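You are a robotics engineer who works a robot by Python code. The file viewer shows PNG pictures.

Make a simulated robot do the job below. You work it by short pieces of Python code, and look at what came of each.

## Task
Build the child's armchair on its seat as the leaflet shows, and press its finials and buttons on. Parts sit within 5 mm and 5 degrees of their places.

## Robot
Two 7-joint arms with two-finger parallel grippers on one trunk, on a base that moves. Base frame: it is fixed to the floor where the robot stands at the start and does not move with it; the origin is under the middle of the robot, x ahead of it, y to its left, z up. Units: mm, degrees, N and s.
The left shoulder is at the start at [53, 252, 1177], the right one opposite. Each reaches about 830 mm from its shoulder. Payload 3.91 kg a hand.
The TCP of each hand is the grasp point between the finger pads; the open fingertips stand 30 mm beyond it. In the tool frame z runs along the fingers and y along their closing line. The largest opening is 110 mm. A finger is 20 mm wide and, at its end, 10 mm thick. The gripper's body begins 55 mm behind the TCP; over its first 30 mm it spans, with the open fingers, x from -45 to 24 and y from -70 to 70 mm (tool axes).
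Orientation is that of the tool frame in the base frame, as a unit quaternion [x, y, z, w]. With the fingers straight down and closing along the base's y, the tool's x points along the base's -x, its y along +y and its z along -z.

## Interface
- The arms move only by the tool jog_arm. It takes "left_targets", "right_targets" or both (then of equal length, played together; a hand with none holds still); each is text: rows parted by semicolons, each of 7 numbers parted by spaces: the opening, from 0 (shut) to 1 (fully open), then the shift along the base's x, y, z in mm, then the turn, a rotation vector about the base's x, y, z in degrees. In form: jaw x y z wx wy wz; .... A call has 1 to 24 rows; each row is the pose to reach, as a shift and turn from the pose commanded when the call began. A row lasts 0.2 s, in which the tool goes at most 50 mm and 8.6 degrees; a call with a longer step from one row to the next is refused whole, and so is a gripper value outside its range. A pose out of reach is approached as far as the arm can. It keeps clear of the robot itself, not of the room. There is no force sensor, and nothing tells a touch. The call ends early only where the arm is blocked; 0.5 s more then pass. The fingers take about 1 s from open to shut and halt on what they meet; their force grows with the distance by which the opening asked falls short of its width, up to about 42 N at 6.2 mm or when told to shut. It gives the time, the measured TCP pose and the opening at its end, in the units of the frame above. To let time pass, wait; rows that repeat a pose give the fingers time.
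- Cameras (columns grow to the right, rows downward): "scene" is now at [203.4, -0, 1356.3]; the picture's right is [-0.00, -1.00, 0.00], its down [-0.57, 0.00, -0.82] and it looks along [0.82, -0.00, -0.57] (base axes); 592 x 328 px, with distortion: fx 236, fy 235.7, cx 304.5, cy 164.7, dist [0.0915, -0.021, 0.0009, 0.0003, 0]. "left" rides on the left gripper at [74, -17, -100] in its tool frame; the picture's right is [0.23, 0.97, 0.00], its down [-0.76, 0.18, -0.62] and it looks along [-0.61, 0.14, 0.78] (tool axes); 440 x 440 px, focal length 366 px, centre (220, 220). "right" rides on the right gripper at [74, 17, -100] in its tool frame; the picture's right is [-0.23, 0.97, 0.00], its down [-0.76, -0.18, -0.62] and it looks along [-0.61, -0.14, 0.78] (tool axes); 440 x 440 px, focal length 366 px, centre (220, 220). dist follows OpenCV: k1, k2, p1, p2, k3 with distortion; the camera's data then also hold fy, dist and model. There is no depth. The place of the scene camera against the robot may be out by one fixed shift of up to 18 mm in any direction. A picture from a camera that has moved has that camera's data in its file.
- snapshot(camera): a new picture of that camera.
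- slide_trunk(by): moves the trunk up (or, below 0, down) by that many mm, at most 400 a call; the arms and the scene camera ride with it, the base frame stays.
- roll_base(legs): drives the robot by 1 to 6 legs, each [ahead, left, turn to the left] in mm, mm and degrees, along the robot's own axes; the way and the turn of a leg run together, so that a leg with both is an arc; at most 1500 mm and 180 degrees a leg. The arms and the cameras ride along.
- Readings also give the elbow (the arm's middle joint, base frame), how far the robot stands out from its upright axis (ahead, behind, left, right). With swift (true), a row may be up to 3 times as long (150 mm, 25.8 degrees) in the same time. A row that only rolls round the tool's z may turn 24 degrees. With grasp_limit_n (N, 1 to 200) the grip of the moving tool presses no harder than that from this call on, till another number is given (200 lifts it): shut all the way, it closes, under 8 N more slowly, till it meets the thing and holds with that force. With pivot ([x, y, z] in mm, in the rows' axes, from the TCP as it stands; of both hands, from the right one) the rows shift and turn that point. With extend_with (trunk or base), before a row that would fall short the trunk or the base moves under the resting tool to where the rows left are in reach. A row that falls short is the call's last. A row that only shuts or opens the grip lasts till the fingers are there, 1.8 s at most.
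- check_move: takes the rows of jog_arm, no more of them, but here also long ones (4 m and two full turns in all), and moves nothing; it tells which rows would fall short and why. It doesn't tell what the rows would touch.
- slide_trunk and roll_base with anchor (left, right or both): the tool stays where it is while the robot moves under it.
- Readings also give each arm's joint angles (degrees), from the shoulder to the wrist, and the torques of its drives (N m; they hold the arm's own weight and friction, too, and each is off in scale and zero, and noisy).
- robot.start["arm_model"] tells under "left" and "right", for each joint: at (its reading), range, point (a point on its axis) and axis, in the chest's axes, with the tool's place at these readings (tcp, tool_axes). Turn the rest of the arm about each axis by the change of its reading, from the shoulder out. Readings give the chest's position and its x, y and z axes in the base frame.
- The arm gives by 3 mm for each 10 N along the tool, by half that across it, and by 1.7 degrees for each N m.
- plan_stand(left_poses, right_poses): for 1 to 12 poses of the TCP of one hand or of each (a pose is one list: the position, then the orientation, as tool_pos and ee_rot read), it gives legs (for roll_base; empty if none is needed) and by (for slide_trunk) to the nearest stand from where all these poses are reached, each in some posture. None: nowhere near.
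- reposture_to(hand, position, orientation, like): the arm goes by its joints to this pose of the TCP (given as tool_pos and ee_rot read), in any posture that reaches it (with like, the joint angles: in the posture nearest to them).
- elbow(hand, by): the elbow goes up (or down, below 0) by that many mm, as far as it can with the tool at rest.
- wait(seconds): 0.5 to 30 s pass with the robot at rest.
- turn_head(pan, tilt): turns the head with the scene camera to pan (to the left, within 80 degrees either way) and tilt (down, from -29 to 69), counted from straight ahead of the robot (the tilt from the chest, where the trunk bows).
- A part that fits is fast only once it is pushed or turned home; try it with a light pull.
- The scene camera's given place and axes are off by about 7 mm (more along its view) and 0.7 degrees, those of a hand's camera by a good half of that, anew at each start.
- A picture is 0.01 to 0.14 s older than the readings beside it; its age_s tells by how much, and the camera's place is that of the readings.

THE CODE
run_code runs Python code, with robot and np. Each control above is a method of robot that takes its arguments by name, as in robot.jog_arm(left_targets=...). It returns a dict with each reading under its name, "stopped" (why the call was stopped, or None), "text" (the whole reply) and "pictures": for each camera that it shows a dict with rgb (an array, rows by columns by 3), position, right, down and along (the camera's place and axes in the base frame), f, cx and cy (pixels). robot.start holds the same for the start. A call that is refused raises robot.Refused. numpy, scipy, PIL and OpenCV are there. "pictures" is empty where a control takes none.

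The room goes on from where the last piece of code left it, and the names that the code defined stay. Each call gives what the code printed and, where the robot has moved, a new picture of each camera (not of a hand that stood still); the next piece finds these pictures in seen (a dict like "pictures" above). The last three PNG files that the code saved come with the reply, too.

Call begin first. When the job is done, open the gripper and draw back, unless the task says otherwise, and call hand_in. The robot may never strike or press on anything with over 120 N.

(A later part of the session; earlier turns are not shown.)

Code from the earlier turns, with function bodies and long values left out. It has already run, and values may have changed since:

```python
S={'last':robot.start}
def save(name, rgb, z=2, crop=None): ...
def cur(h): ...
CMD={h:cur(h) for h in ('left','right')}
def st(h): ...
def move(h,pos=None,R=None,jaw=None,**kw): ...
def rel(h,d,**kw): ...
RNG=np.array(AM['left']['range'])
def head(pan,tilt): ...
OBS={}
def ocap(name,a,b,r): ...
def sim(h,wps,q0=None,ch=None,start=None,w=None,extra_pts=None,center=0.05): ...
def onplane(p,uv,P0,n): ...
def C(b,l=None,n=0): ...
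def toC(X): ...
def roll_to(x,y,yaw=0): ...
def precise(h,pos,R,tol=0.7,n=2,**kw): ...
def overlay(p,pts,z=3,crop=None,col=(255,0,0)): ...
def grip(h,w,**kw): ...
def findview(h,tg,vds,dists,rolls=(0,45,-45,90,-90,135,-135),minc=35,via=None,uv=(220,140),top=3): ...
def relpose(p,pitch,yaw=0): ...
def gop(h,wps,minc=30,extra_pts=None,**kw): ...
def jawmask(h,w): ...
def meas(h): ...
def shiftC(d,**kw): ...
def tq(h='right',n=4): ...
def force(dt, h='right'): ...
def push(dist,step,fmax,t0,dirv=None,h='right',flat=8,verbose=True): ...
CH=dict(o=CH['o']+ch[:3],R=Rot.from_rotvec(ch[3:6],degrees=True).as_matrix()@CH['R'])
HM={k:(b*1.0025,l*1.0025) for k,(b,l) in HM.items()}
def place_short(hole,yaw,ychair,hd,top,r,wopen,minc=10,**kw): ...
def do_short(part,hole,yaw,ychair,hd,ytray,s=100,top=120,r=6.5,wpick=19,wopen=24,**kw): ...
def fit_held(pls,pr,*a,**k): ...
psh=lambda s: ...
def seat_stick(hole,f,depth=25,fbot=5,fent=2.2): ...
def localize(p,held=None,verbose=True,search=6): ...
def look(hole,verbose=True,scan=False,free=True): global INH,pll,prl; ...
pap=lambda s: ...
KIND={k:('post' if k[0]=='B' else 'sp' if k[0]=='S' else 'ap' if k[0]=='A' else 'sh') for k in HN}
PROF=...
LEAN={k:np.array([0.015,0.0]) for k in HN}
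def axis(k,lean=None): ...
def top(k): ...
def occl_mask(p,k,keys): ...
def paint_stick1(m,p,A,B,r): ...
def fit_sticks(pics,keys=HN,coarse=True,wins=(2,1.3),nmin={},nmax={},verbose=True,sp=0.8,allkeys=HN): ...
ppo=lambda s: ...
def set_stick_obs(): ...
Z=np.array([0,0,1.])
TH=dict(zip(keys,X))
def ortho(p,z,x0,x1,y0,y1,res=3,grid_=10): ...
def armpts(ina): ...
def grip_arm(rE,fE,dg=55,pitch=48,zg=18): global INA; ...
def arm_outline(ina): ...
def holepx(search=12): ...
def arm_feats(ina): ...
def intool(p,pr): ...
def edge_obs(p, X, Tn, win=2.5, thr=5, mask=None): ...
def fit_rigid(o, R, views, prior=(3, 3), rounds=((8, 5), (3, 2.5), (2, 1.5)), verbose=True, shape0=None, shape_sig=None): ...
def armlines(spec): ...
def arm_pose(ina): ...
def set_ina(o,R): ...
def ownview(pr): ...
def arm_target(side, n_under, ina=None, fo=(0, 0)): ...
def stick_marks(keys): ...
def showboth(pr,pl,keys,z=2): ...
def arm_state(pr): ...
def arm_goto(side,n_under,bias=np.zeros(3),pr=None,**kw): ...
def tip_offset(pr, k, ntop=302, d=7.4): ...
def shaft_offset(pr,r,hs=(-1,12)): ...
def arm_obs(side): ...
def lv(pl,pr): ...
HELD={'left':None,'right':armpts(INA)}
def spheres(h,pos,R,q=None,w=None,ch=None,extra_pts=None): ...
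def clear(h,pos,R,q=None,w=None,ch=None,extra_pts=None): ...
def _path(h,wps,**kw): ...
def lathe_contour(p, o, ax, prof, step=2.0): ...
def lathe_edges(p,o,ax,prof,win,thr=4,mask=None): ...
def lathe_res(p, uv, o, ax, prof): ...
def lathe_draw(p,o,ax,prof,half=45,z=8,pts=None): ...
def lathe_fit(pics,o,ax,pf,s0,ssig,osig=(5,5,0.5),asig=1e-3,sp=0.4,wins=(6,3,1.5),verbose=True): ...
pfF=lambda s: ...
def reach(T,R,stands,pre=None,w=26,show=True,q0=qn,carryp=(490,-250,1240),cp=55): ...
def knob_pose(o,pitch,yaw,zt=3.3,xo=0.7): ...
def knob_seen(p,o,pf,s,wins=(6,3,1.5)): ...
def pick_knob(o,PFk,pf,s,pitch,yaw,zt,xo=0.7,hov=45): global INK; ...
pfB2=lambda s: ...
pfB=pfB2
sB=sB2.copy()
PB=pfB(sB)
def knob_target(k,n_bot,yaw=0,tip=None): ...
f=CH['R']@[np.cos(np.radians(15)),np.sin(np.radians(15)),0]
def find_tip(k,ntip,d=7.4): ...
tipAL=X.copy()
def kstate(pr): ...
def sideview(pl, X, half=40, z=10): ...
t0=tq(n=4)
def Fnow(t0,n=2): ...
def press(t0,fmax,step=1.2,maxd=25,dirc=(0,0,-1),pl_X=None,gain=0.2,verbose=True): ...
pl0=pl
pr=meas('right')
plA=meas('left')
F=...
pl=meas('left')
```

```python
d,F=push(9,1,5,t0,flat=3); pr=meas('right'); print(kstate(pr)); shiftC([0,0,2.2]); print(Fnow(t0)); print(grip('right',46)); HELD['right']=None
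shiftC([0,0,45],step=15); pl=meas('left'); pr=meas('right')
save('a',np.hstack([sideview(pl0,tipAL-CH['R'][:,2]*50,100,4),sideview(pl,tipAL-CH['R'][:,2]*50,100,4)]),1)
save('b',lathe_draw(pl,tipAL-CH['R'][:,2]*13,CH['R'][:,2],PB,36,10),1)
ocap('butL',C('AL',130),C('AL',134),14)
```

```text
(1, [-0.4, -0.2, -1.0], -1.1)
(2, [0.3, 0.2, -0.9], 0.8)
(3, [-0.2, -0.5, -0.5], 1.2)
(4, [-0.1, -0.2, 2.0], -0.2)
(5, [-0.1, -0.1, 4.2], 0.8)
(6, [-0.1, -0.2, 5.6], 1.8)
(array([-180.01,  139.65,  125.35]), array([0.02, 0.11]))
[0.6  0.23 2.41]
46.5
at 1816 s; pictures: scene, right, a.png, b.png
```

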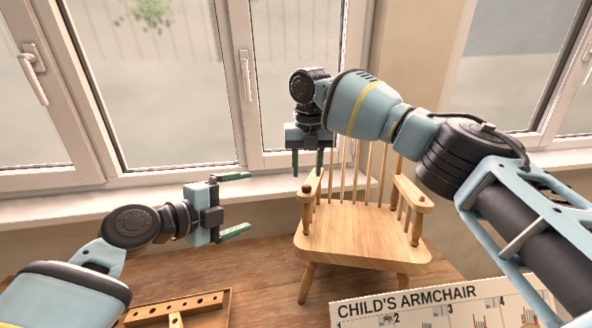

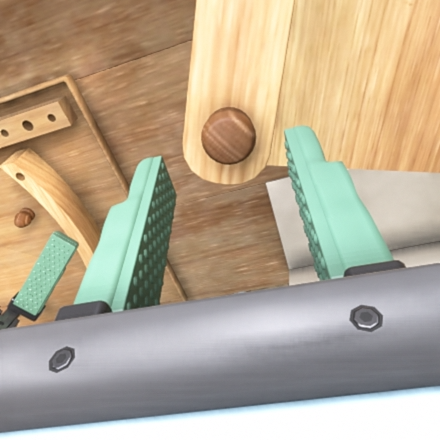

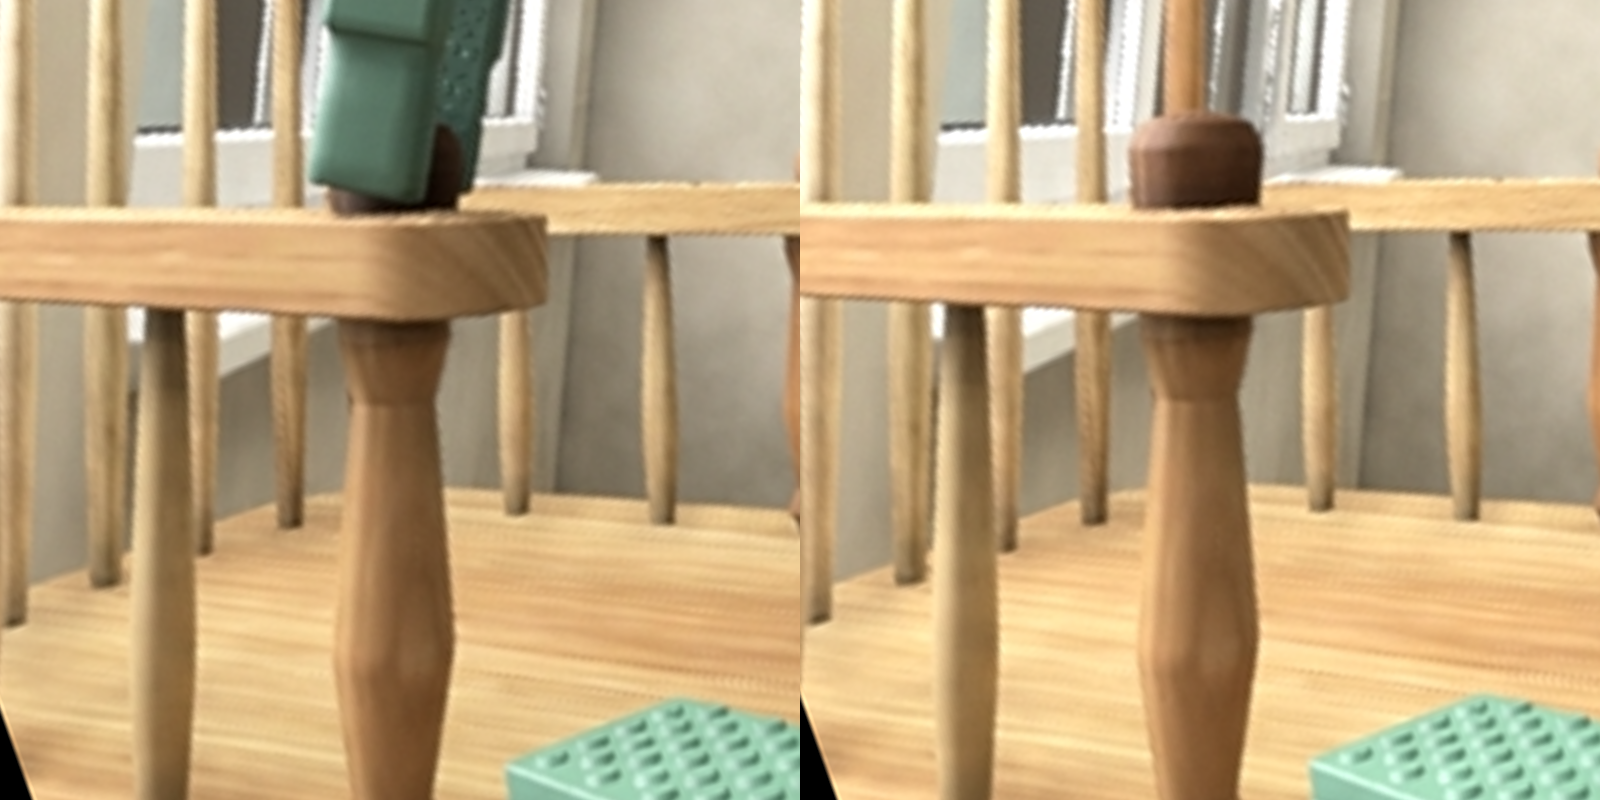

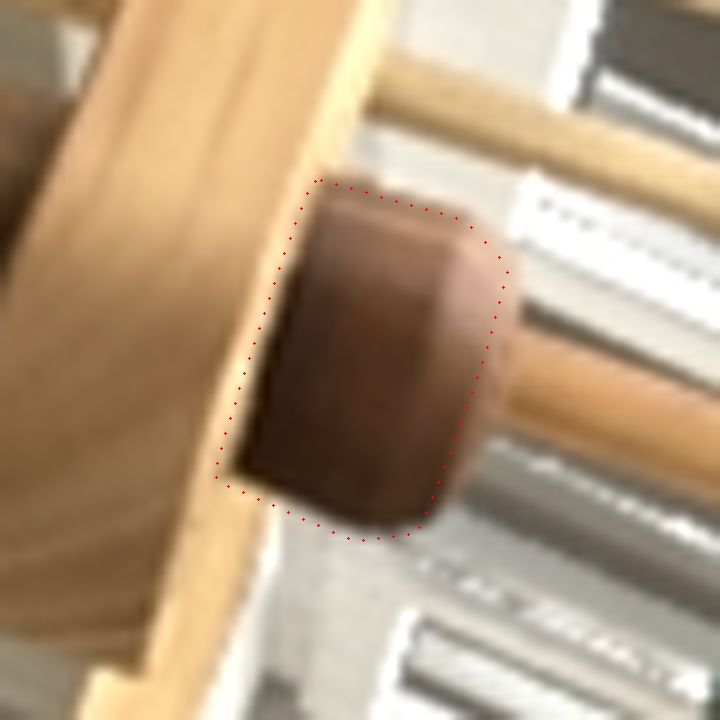

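```python
def leave_chair():
    ok=True
    if np.linalg.norm(CMD['left'][0]-relpose([450,290,1170],45)[0])>40: ok=gop('left',[(CMD['left'][0]+[-70,110,30],CMD['left'][1]),relpose([450,290,1170],45)],minc=40)
    ok=ok and gop('right',[(CMD['right'][0]+[-40,15,40],CMD['right'][1]),relpose([500,-250,1230],60)],minc=15); print(ok); return ok
if leave_chair():
    roll_to(104,300,8); head(-15,50)
    o=np.array([831.3,77,766.4]); T,R=knob_pose(o,80,0); OBS.pop('but2',None)
    wps=[(T+[-30,0,170],R),(T+[0,0,50],R)]; print(sim('right',wps+[(T,R)]))
    if gop('right',wps,minc=15):
        p=precise('right',T+[0,0,50],R); o2,E=knob_seen(p,o,pfB,sB,wins=(10,6,3,1.5)); save('a',lathe_draw(p,o2,Z,PB,45,8,E),1); st('right')
```

```text
True
base [106.3, 299.1, 7.8] None []
{'err': 13.1, 'margin': 2, 'q': array([  88.,   14.,  -84.,   19.,   80.,  -62., -165.]), 'near': {'tray': 5, 'rackb': 8, 'table': 11, 'crest4': 90}}
o [832.28  75.49 766.4 ] ax [-0.  0.  1.] shape [12.33 12.01 13.26 16.55 10.98 16.96  5.  ] n [76] mad 0.42 sd [0.04 0.04 0.02 0.   0.  ] off [[-0.0, 0.0, -0.0]]
right pos [828.6  76.6 850.2] cmd [827.96  76.13 849.59] angerr [-0.32 -0.22  0.17] w 46.4 q [92.2, 18.2, -85.4, 27.1, 80.0, -66.0, -162.3]
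at 1834 s; pictures: scene, right, left, a.png
```

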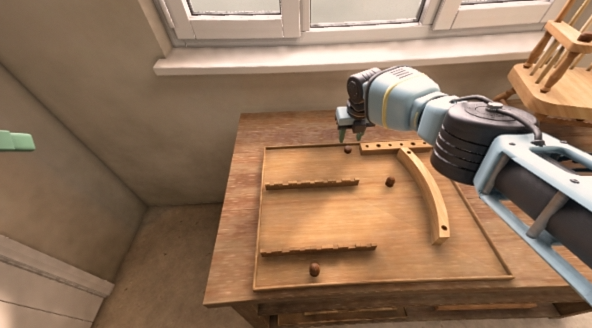

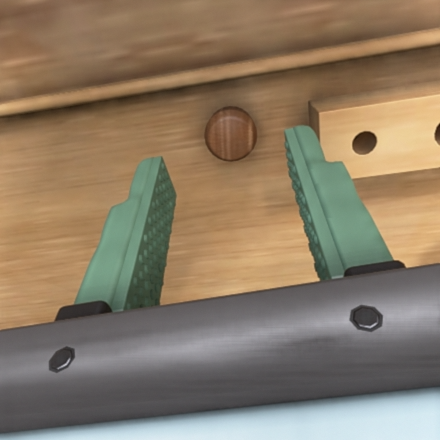

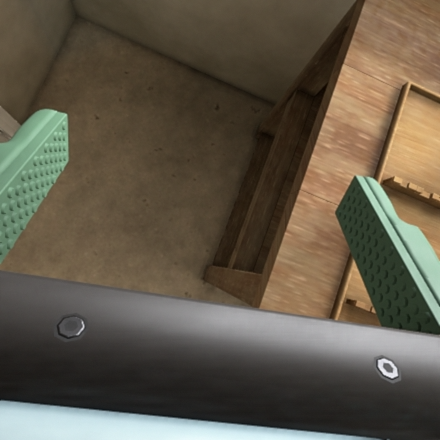

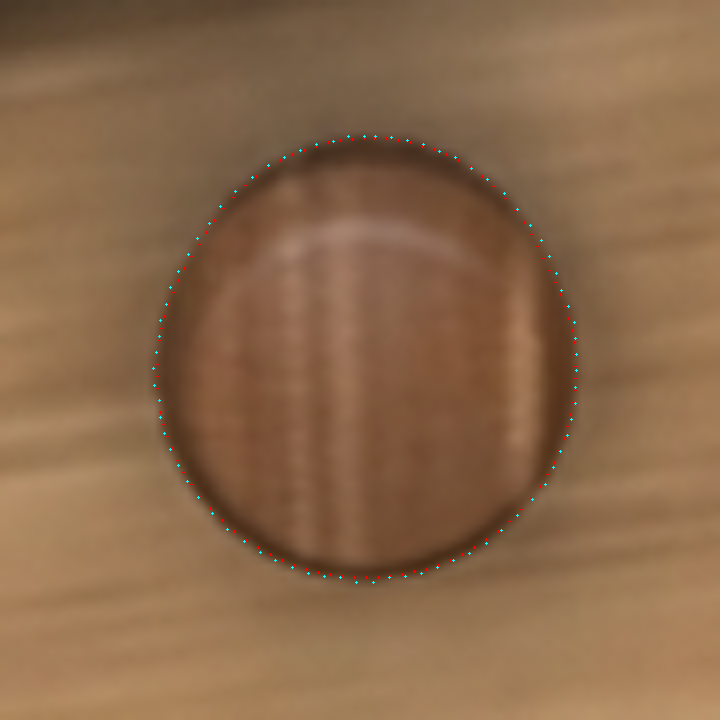

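```python
rel('right',[-60,0,110],quiet=True); roll_to(104,320,22); grip('right',40)
T,R=knob_pose(o2,80,0); wps=[(T+[-10,0,130],R),(T+[0,0,45],R)]; print(sim('right',wps+[(T,R)]))
if gop('right',wps,minc=15):
    p=precise('right',T+[0,0,45],R); o3,E=knob_seen(p,o2,pfB,sB); save('a',lathe_draw(p,o3,Z,PB,45,8,E),1); st('right')
```

```text
base [102.7, 318.8, 22.0] None []
{'err': 0.0, 'margin': 22, 'q': array([  83.,   49.,  -85.,   54.,   79.,  -60., -150.]), 'near': {'tray': 5, 'rackb': 10, 'table': 11, 'crest4': 89}}
o [831.76  76.47 766.4 ] ax [-0.  0.  1.] shape [12.32 12.   13.24 16.55 10.98 16.96  5.  ] n [79] mad 0.25 sd [0.04 0.04 0.02 0.   0.  ] off [[0.0, -0.0, -0.0]]
right pos [827.5  75.2 843.7] cmd [827.14  72.81 844.44] angerr [-0.2  -0.15 -0.08] w 40.3 q [87.8, 52.3, -86.2, 60.3, 79.5, -63.8, -147.5]
at 1842 s; pictures: scene, right, left, a.png
```

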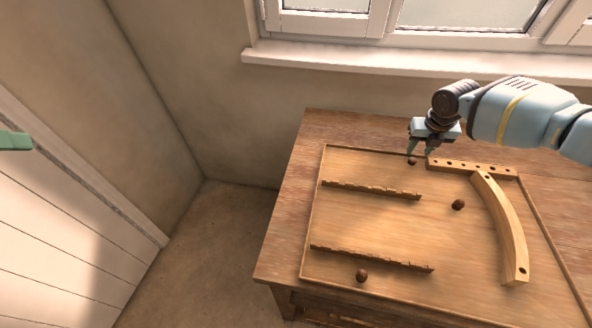

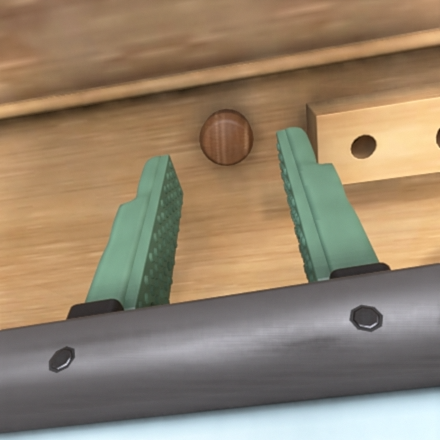

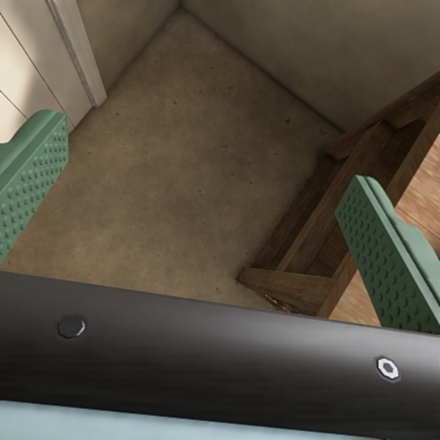

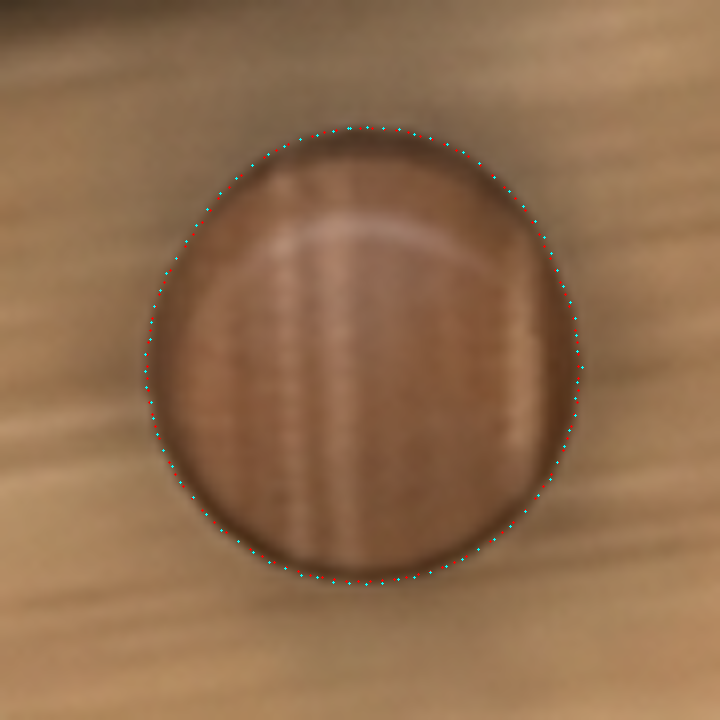

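```python
pick_knob((o2+o3)/2,PB,pfB,sB,80,0,4.0)
pr=meas('right'); q=intool(pr,pr); q['mask']=jawmask('right',pr['w'])
oo,_,_,_,E=lathe_fit([q],INK['o'],INK['a'],pfB,sB,np.full(7,0.02),osig=(2,2,0.3),sp=0.01,wins=(3,2,1.5)); save('b',lathe_draw(q,oo,INK['a'],PB,50,7,E[0]),1)
```

```text
err [-0.4  -0.24  0.07]
F [-0.2   0.45  0.72] T err [-0.75 -0.43  0.37]
width 24.5
width 24.5 {'o': array([-0.93,  0.3 , 34.35]), 'a': array([ 0.18, -0.  , -0.98])}
o [-0.91  0.09 33.61] ax [ 0.18 -0.   -0.98] shape [12.33 12.01 13.24 16.56 10.99 16.96  5.  ] n [55] mad 0.4 sd [0.11 0.05 0.19 0.   0.  ] off [[-0.0, -0.0, 0.0]]
at 1853 s; pictures: scene, right, a.png, b.png
```

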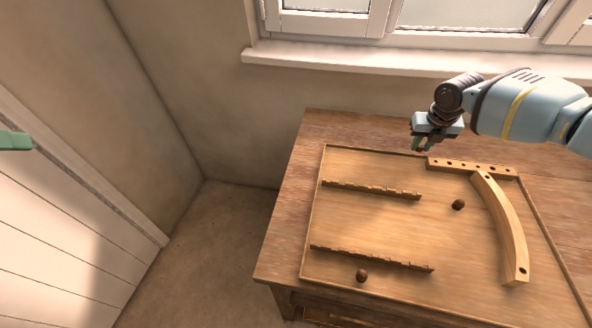

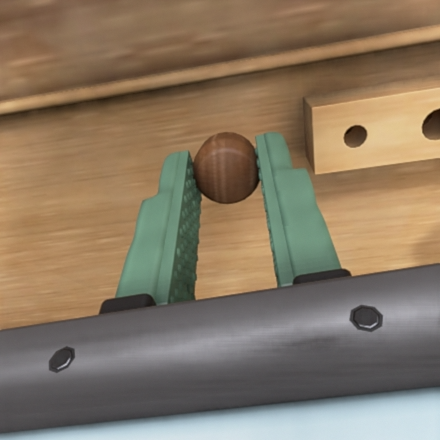

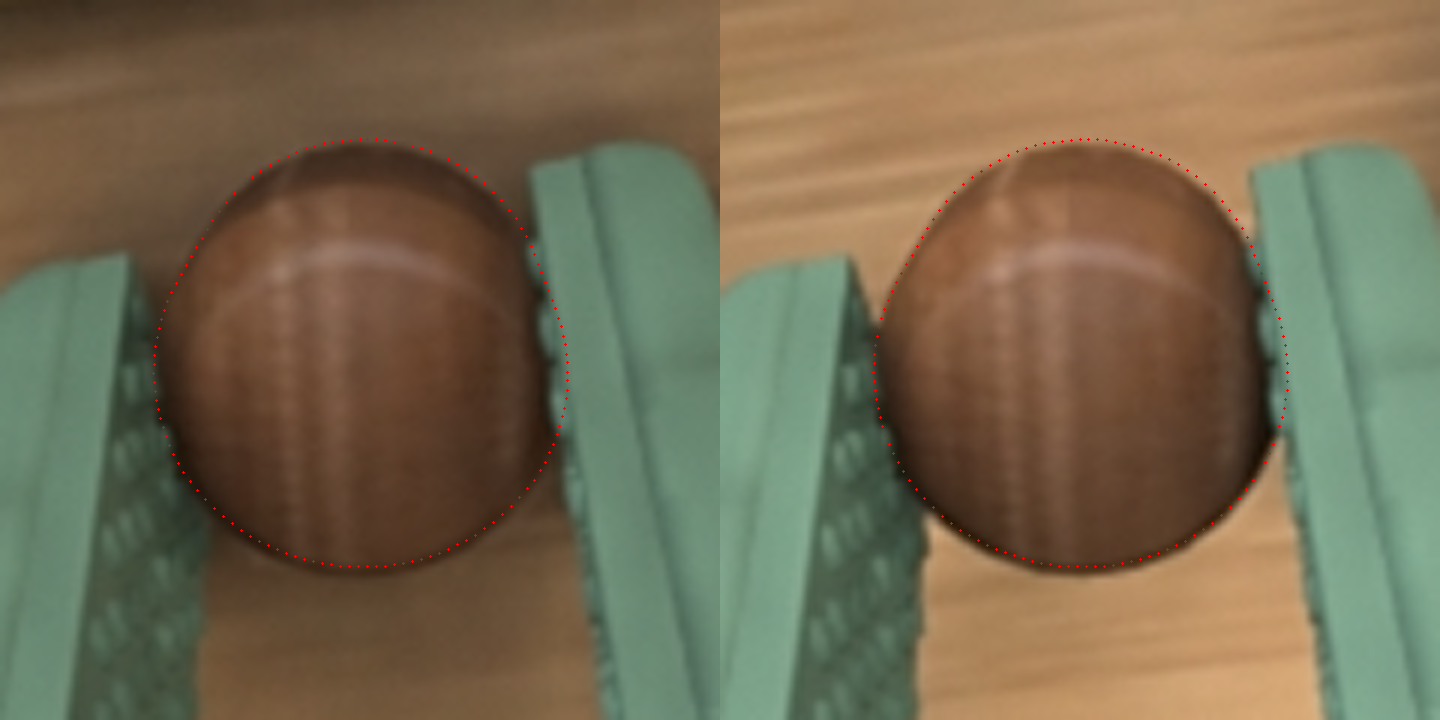

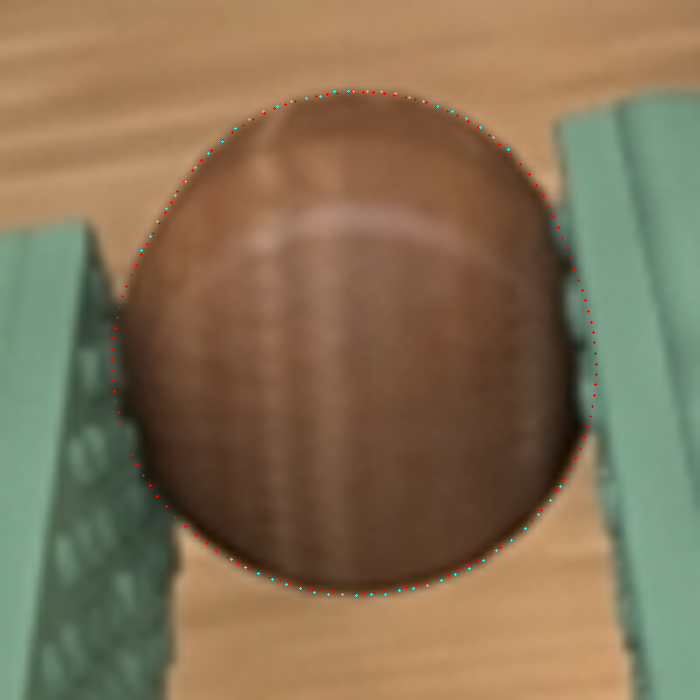

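```python
INK['o']=np.array([-1.0,0.05,34.0]); HELD['right']=np.array([[*(INK['o']+INK['a']*8),15]])
print(gop('right',[(CMD['right'][0]+[-60,0,120],CMD['right'][1]),relpose([500,-250,1230],60)],minc=15)); st('right')
T,R=knob_target('AR',175,15); print(T)
_=reach(T,R,[(100,y,a) for y in (-400,-450,-500,-550) for a in (-10,0,10)],show=6,q0=np.array(S['last']['right_joint angles']),carryp=(500,-250,1230),cp=60)
```

```text
True
right pos [ 660.4  274.4 1228.7] cmd [ 660.05  275.63 1230.  ] angerr [ 0.1  -0.09 -0.15] w 24.5 q [122.6, 51.1, -73.7, 112.0, 82.0, -97.2, -120.8]
[ 710.63 -697.79 1166.13]
   ((100, -450, -10), {'err': 0.0, 'margin': 15, 'q': array([ 129.,   11.,  -88.,   45.,   97., -100., -148.]), 'near': {'AR': 40, 'armR': 52, 'ARv': 69, 'R1': 78}, 'elb': array([ 414., -796., 1274.])})
   ((100, -500, -10), {'err': 0.0, 'margin': 15, 'q': array([ 129.,    6.,  -88.,   43.,   98., -100., -144.]), 'near': {'AR': 40, 'armR': 52, 'ARv': 69, 'R1': 78}, 'elb': array([ 421., -818., 1275.])})
   ((100, -500, 0), {'err': 0.0, 'margin': 15, 'q': array([ 130.,   26.,  -89.,   64.,   98., -100., -133.]), 'near': {'AR': 40, 'armR': 52, 'ARv': 69, 'R1': 78}, 'elb': array([ 449., -871., 1273.])})
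   ((100, -550, -10), {'err': 0.0, 'margin': 15, 'q': array([ 129.,   -1.,  -88.,   39.,   98., -100., -141.]), 'near': {'AR': 40, 'armR': 52, 'ARv': 69, 'R1': 78}, 'elb': array([ 426., -827., 1274.])})
   ((100, -550, 0), {'err': 0.0, 'margin': 15, 'q': array([ 130.,   19.,  -89.,   61.,   99., -100., -129.]), 'near': {'AR': 40, 'armR': 52, 'ARv': 69, 'R1': 78}, 'elb': array([ 461., -882., 1277.])})
   ((100, -400, -10), {'err': 0.0, 'margin': 14, 'q': array([ 129.,   16.,  -88.,   44.,   96., -101., -153.]), 'near': {'AR': 40, 'armR': 52, 'ARv': 69, 'R1': 78}, 'elb': array([ 405., -774., 1273.])})
at 1855 s; pictures: scene, right
```

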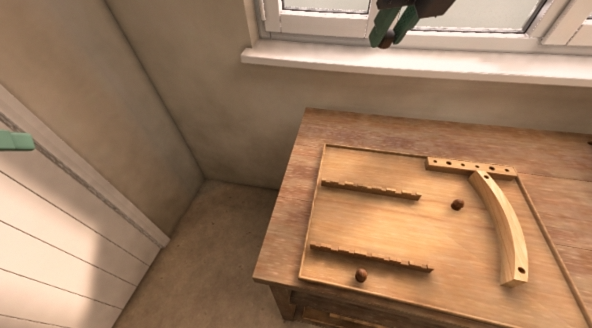

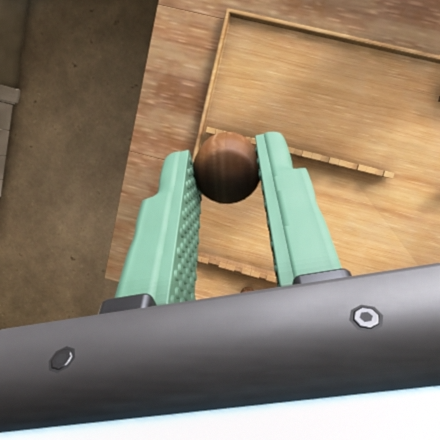

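```python
roll_to(102,-480,-3); head(-15,25)
T,R=knob_target('AR',152,15)
print(gop('right',[(T-f*60+[0,0,50],R),(T-f*22,R)],minc=10,step=30)); st('right')
pr,X=find_tip('AR',141)
tg=C('AR',138); vds=[[np.cos(np.radians(a)),np.sin(np.radians(a)),e] for a in (-50,-65,-80,-95) for e in (-0.05,-0.15)]
o1=findview('left',tg,vds,[300,340],rolls=(-100,-80,-60,-30),minc=40,top=4)
save('a',overlay(pr,[top('AR')]+([X] if X is not None else []),3,(120,20,340,240)),1)
```

```text
base [91.8, -474.6, -3.2] None []
True
right pos [ 686.8 -694.5 1144.1] cmd [ 686.67 -693.93 1145.54] angerr [ 0.03 -0.03 -0.09] w 24.5 q [118.4, 25.6, -83.0, 66.7, 91.7, -99.3, -133.4]
no tip
[ 701. -520. 1131.] (array([-0.09, -1.  , -0.15]), 300, -100) {'err': 0.0, 'margin': 11, 'q': array([  84.,   24.,  -55.,   87.,   87.,  -43., -106.]), 'near': {'armL': 56, 'butL': 67, 'other': 71, 'AL': 74}}
[ 705. -480. 1137.] (array([-0.09, -1.  , -0.15]), 340, -100) {'err': 0.0, 'margin': 11, 'q': array([  84.,   28.,  -52.,   88.,   92.,  -45., -110.]), 'near': {'armL': 75, 'butL': 91, 'AL': 98, 'seat': 101}}
[ 701. -517. 1114.] (array([-0.09, -1.  , -0.05]), 300, -100) {'err': 0.0, 'margin': 10, 'q': array([  79.,   24.,  -52.,   87.,   91.,  -38., -112.]), 'near': {'armL': 42, 'butL': 58, 'AL': 65, 'ALv': 69}}
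[ 700. -517. 1105.] (array([-0.09, -1.  , -0.05]), 300, -80) {'err': 0.0, 'margin': 10, 'q': array([  74.,   24.,  -52.,   88.,   97.,  -29., -139.]), 'near': {'armL': 42, 'butL': 58, 'AL': 66, 'seat': 69}}
at 1868 s; pictures: scene, right, left, a.png
```

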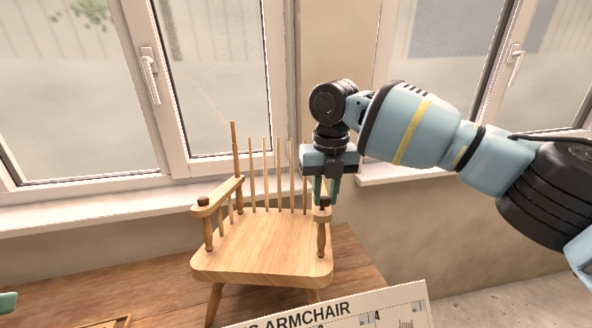

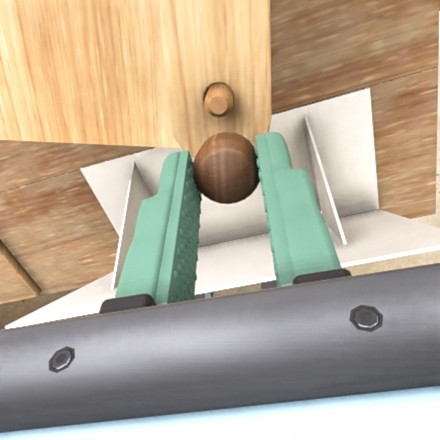

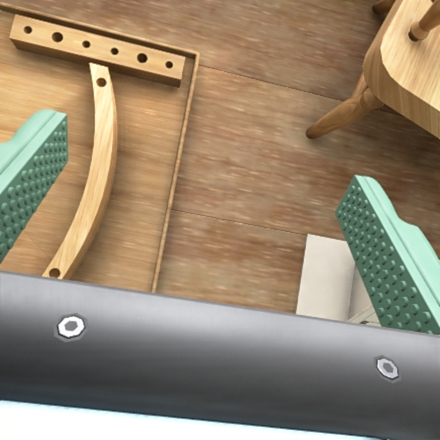

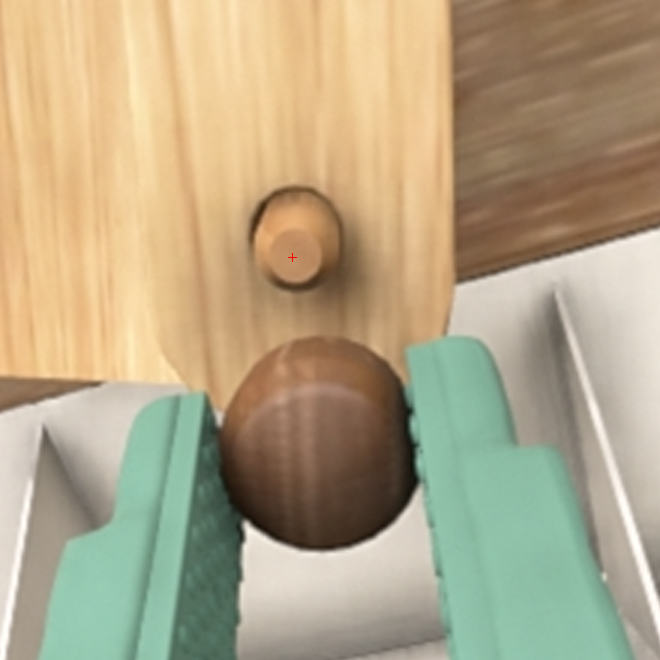

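```python
n_=CH['R'][:,2]; B=top('AR'); B=B+n_*(141-toC(B)[2]); tipAR=onplane(pr,np.array([218.0,105.0]),B,n_); print(toC(tipAR))
T,R=knob_target('AR',145,15,tip=tipAR)
move('right',CMD['right'][0]+T-pr['Tm'],R*pr['R'].inv()*CMD['right'][1],quiet=True,step=10)
_,Tl,Rl,_,_=o1[1]; print(gop('left',[(Tl+[-40,40,30],Rl),(Tl,Rl)],minc=45))
pr=meas('right'); pl=meas('left'); print(kstate(pr)); save('a',sideview(pl,tipAR,36,12),1)
```

```text
[-180.31 -140.02  141.  ]
True
(array([-180.68, -140.42,  145.66]), array([-0.06, -0.05]))
at 1873 s; pictures: scene, right, left, a.png
```

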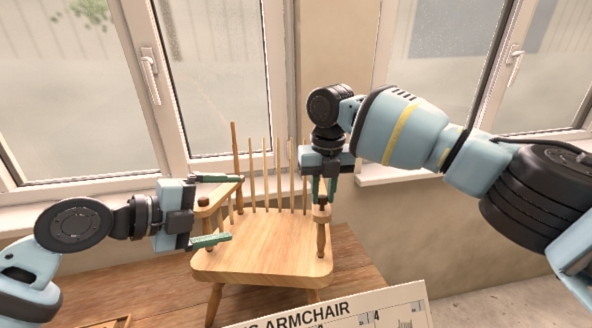

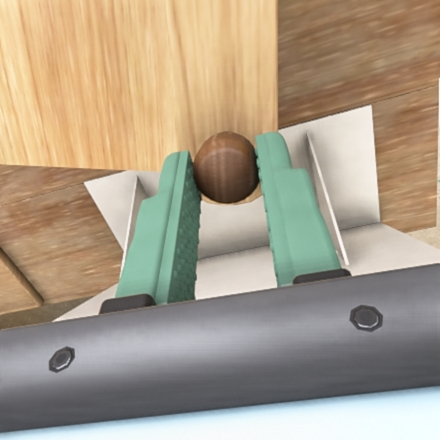

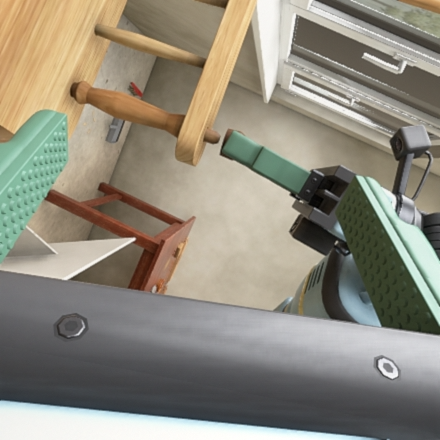

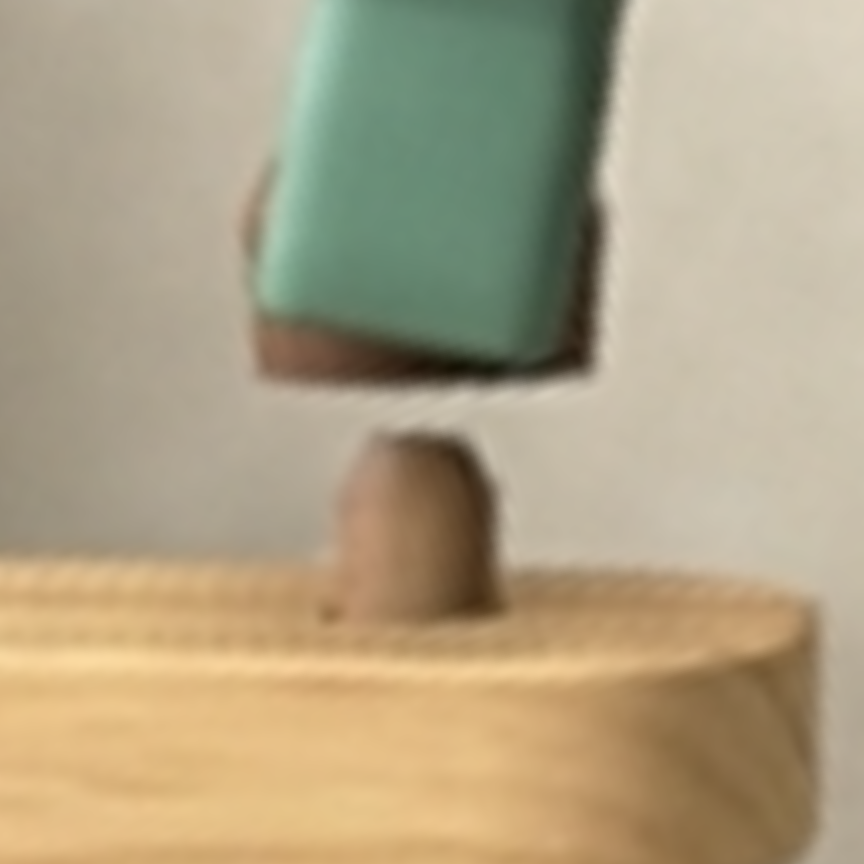

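```python
shiftC([0.4,0.2,0]); t0=tq(n=4); d,F=push(23,1.5,3.5,t0,flat=3)
pr=meas('right'); pl0=meas('left'); k=kstate(pr); print(k)
if k[0][2]<129.5:
    tot,F=press(t0,17,maxd=12)
pr=meas('right'); pl=meas('left'); print(kstate(pr)); save('a',np.hstack([sideview(q,tipAR,36,12) for q in (pl0,pl)]),1)
```

```text
(1.5, [0.3, -0.0, -0.4], 0.4)
(3.0, [-0.0, -0.2, 0.1], -0.1)
(4.5, [-0.2, -0.1, 0.3], -0.7)
(6.0, [-0.3, -0.2, 0.1], -0.5)
(7.5, [-0.3, -0.2, 0.1], -0.6)
(9.0, [-0.2, -0.2, 0.3], -0.7)
(10.5, [-0.2, -0.1, -0.1], -0.4)
(12.0, [-0.2, -0.4, 0.0], -1.3)
(13.5, [-0.1, -0.0, 0.2], -1.2)
(15.0, [0.0, -0.1, -0.4], 1.0)
(16.5, [0.0, -0.2, -0.2], 0.4)
(18.0, [-0.1, -0.0, -0.2], 0.6)
(19.5, [-0.3, -1.0, 2.9], 1.1)
(21.0, [-0.1, -1.4, 5.4], 2.5)
(array([-180.26, -140.66,  127.34]), array([-0.18,  0.27]))
[-0.  -0.3 -1.2] F [-0.1 -0.6  7.1] knob [-179.7 -140.1  128.1] w 24.5
[-0.1 -0.4 -2.4] F [-0.  -0.5 10.1] knob [-180.8 -139.6  127.9] w 24.5
[-0.1 -0.5 -3.6] F [ 0.3 -0.3 11.9] knob [-180.9 -139.7  127.9] w 24.5
[-0.  -0.6 -4.8] F [ 0.3 -0.1 13.3] knob [-181.1 -139.6  127.9] w 24.5
[ 0.1 -0.6 -6. ] F [ 0.3 -0.1 14.9] knob [-181.2 -139.7  127.8] w 24.5
[ 0.1 -0.6 -7.2] F [ 0.4 -0.  16.4] knob [-181.4 -139.5  127.7] w 24.5
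[ 0.2 -0.6 -8.4] F [ 0.7  0.5 17.9] knob [-181.2 -141.2  126.8] w 24.6
(array([-180.87, -140.23,  126.68]), array([-0.62, -0.26]))
at 1902 s; pictures: scene, right, a.png
```

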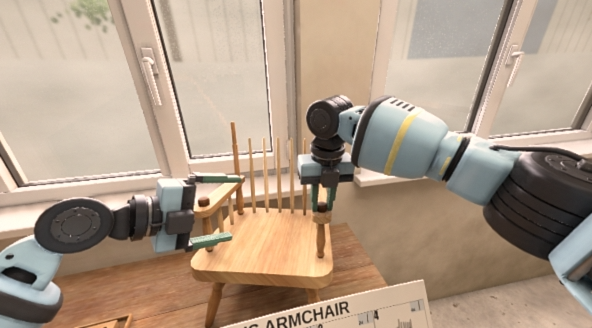

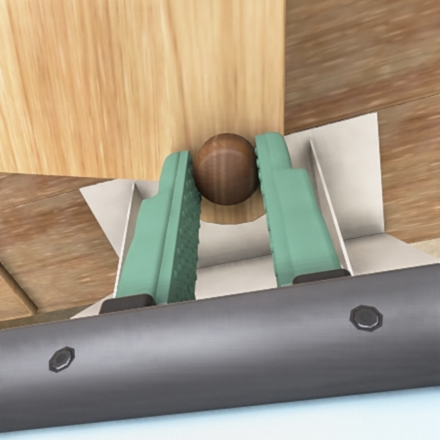

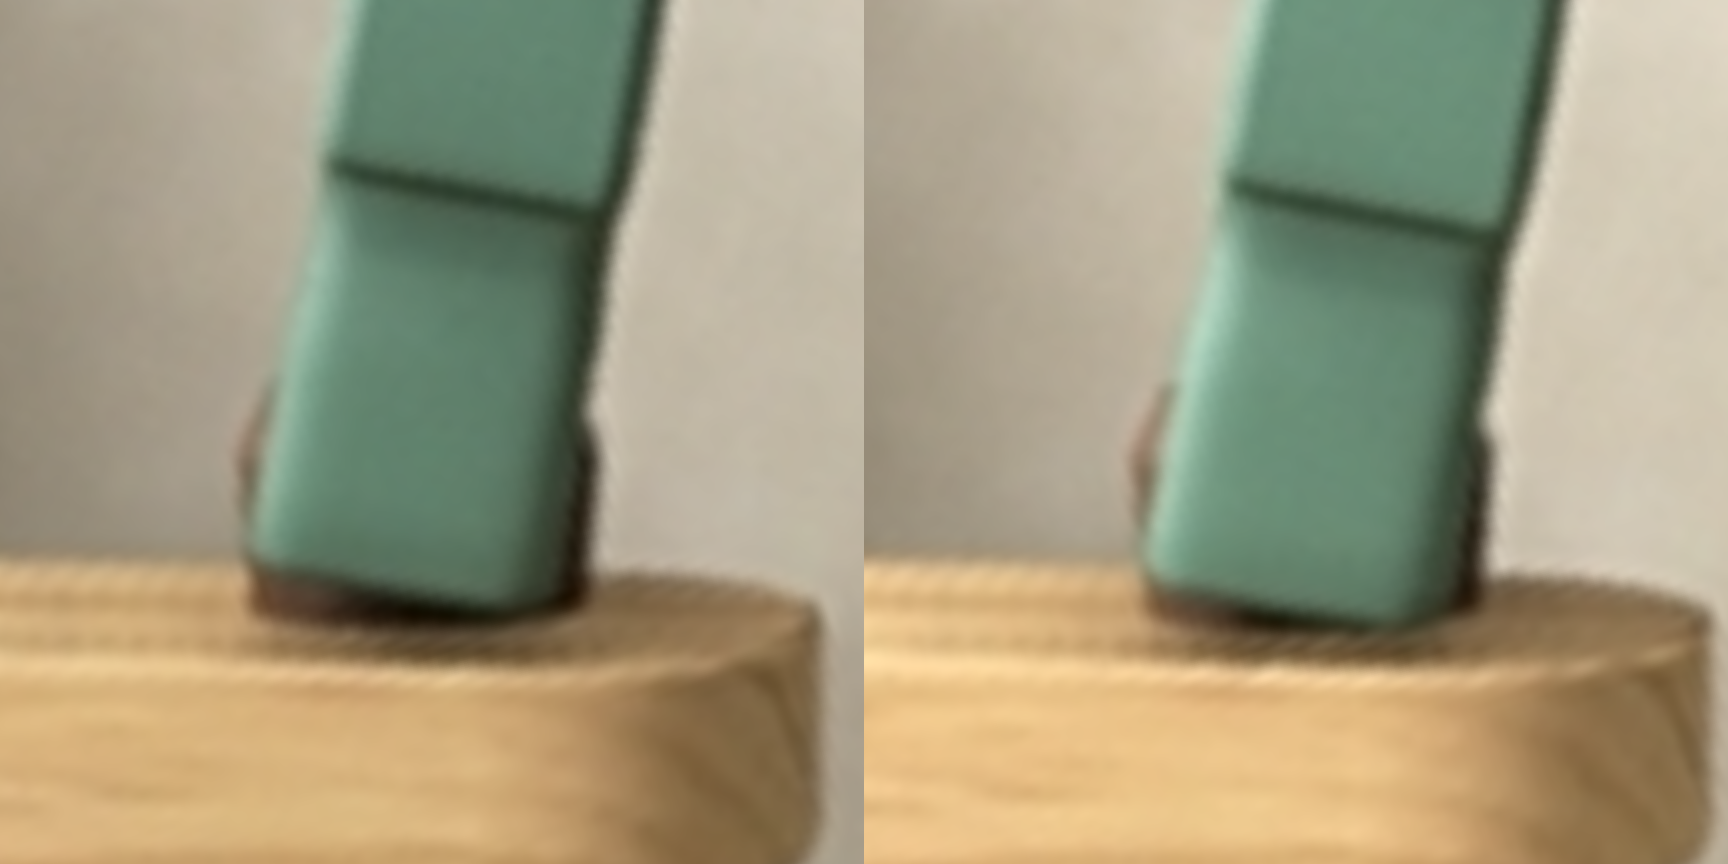

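```python
def unload_pull(t0,X,pull=3):
    F=Fnow(t0)
    for i in range(25):
        s=2.5 if F[2]>7 else 1.0
        shiftC([*np.clip(F[:2]*0.2,-0.5,0.5),s],step=3); F=Fnow(t0); c=cur('right'); k=toC(c[0]+c[1].apply(INK['o'])); print(s,np.round(F,1),np.round(k,1))
        if F[2]<0.5: break
    plA=meas('left')
    for i in range(pull):
        shiftC([0,0,1],step=3); F=Fnow(t0); c=cur('right'); k=toC(c[0]+c[1].apply(INK['o'])); print('pull',np.round(F,1),np.round(k,1))
        if F[2]<-3: break
    pl=meas('left'); save('a',np.hstack([sideview(q,X,44,10) for q in (plA,pl)]),1)
unload_pull(t0,tipAR-n_*15)
```

```text
2.5 [ 0.6  0.4 12.7] [-181.2 -139.7  127.3]
2.5 [0.1 0.  9.5] [-180.1 -139.7  126.9]
2.5 [0.6 0.3 4.7] [-180.2 -139.8  127. ]
1.0 [0.2 0.1 3.4] [-179.8 -139.9  127. ]
1.0 [0.5 0.5 2.1] [-179.8 -139.9  127. ]
1.0 [-0.   0.2 -0.2] [-179.2 -141.6  126.4]
pull [ 0.2 -0.1 -1.3] [-178.7 -139.   127.1]
pull [ 0.1 -0.2 -0.8] [-178.9 -139.6  128.1]
pull [ 0.3 -0.2 -1.3] [-178.8 -140.2  128.7]
at 1918 s; pictures: scene, a.png
```

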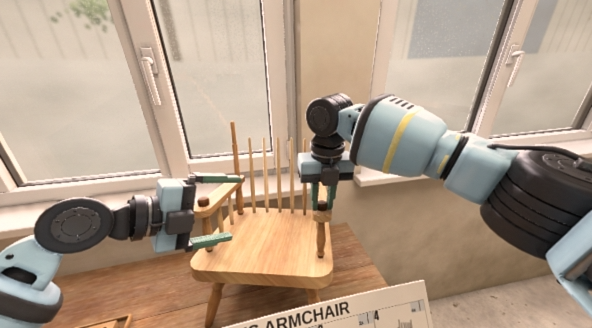

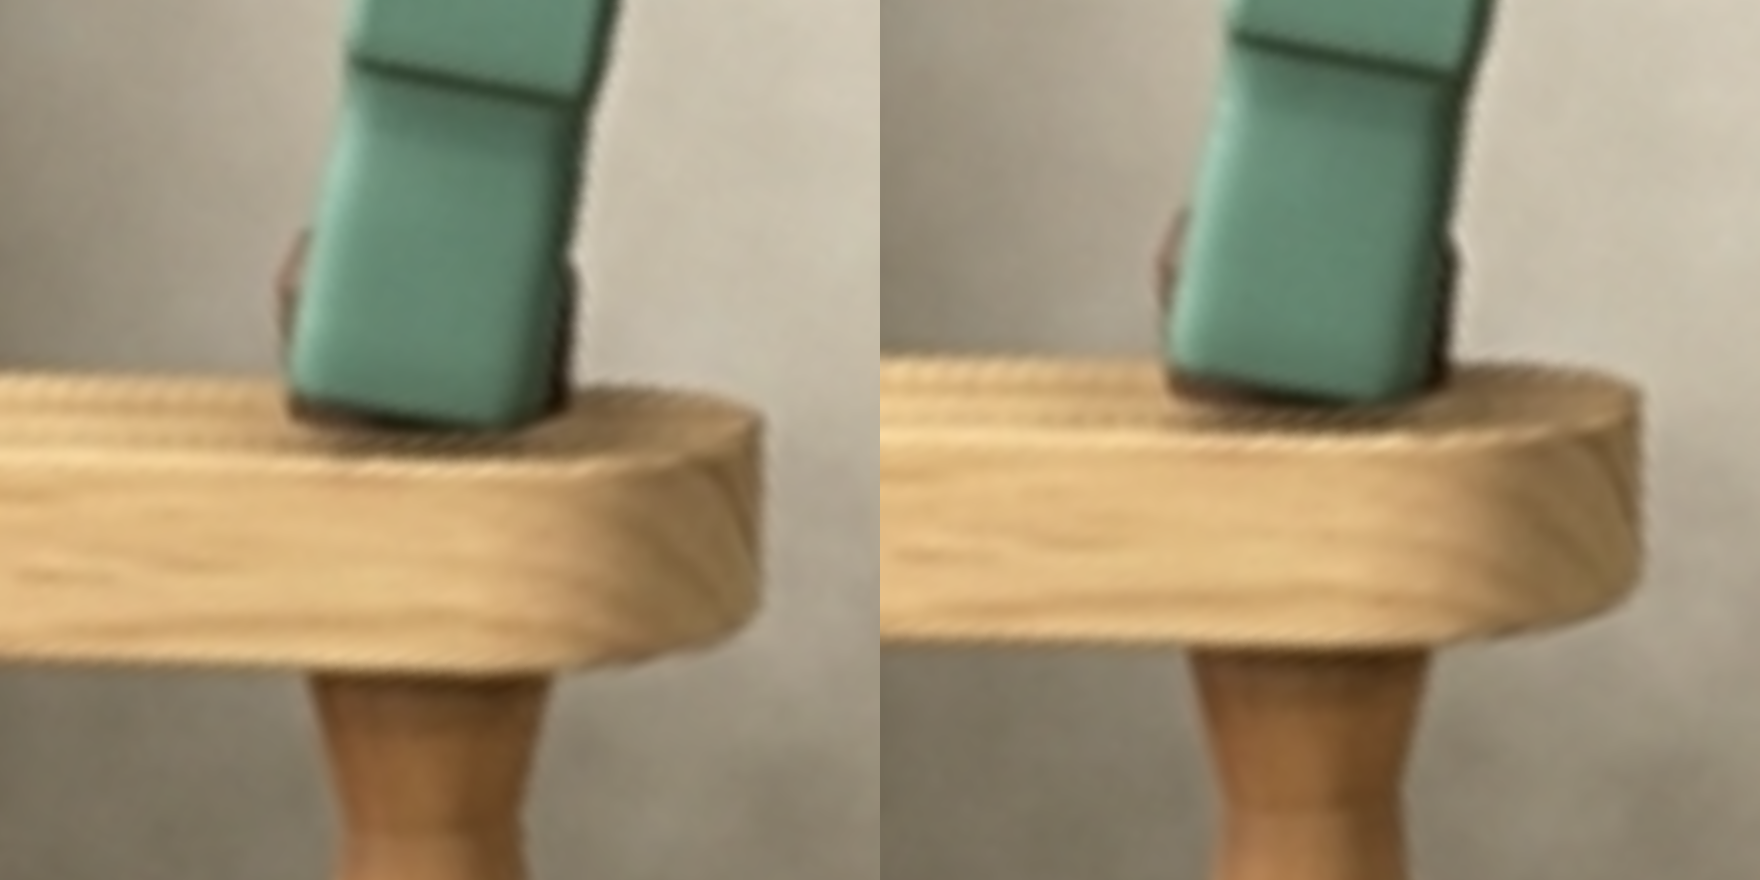

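```python
shiftC([-0.5,0,0]); d,F=push(9,1,5,t0,flat=3); pr=meas('right'); print(kstate(pr)); shiftC([0,0,2.4]); print(Fnow(t0)); print(grip('right',46)); HELD['right']=None
shiftC([0,0,50],step=15); pl=meas('left'); pr=meas('right')
save('a',np.hstack([sideview(pl0,tipAR-n_*50,100,4),sideview(pl,tipAR-n_*50,100,4)]),1)
ocap('butR',C('AR',130),C('AR',134),14)
print(HM,LEAN,KIND); print({k:(v[1],v[2][[0,-1]]) for k,v in PROF.items()}); print(TH); print(robot.start['arm_model']['right'] if False else RNG)
```

```text
(1, [-0.2, -0.3, -0.7], -0.5)
(2, [-0.4, -0.0, -1.5], 0.5)
(3, [0.2, -0.0, 1.5], -1.1)
(4, [-0.1, -0.0, 2.4], -0.1)
(5, [-0.1, -0.1, 4.2], 0.9)
(6, [-0.2, -0.3, 5.9], 1.9)
(array([-180.3 , -139.88,  125.98]), array([-0.22, -0.06]))
[ 0.48 -0.05  2.51]
46.4
{'BL': (0.0, 125.16212499999999), 'S1': (12.7518, 84.10975), 'S2': (20.611399999999996, 42.054875), 'S3': (23.19785, 0.0), 'S4': (20.611399999999996, -42.054875), 'S5': (12.7518, -84.10975), 'BR': (0.0, -125.16212499999999), 'L2': (-60.15, 130.0443), 'L1': (-120.169675, 134.8964), 'AL': (-180.14924999999997, 139.84875), 'R2': (-60.15, -130.0443), 'R1': (-120.169675, -134.8964), 'AR': (-180.14924999999997, -139.84875)} {'BL': array([0.01, 0.  ]), 'S1': array([ 0.01, -0.  ]), 'S2': array([0.01, 0.  ]), 'S3': array([0.02, 0.  ]), 'S4': array([0.01, 0.  ]), 'S5': array([0.01, 0.  ]), 'BR': array([0.01, 0.  ]), 'L2': array([0.01, 0.  ]), 'L1': array([0.02, 0.  ]), 'AL': array([0., 0.]), 'R2': array([ 0.01, -0.  ]), 'R1': array([0.01, 0.  ]), 'AR': array([-0.,  0.])} {'BL': 'post', 'S1': 'sp', 'S2': 'sp', 'S3': 'sp', 'S4': 'sp', 'S5': 'sp', 'BR': 'post', 'L2': 'sh', 'L1': 'sh', 'AL': 'ap', 'R2': 'sh', 'R1': 'sh', 'AR': 'ap'}
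{'post': (327, array([ 50., 318.])), 'sp': (278, array([ 36., 260.])), 'ap': (167, array([ 47., 159.])), 'sh': (147, array([ 34., 134.]))}
{'Br': array([ 700.84, -171.95,  783.95]), 'Bf': array([ 520.38, -164.7 ,  783.62]), 'Af': array([701.44,  34.88, 784.15]), 'Ar': array([521.19,  46.4 , 784.  ]), 'C1': array([755.69, -91.8 , 816.19]), 'C2': array([506.43, -71.4 , 816.03])}
[[ -66.  170.]
 [ -23.  147.]
 [-147.  147.]
 [   2.  144.]
 [-164.  164.]
 [-115.  115.]
 [-172.  172.]]
at 1929 s; pictures: scene, right, a.png
```

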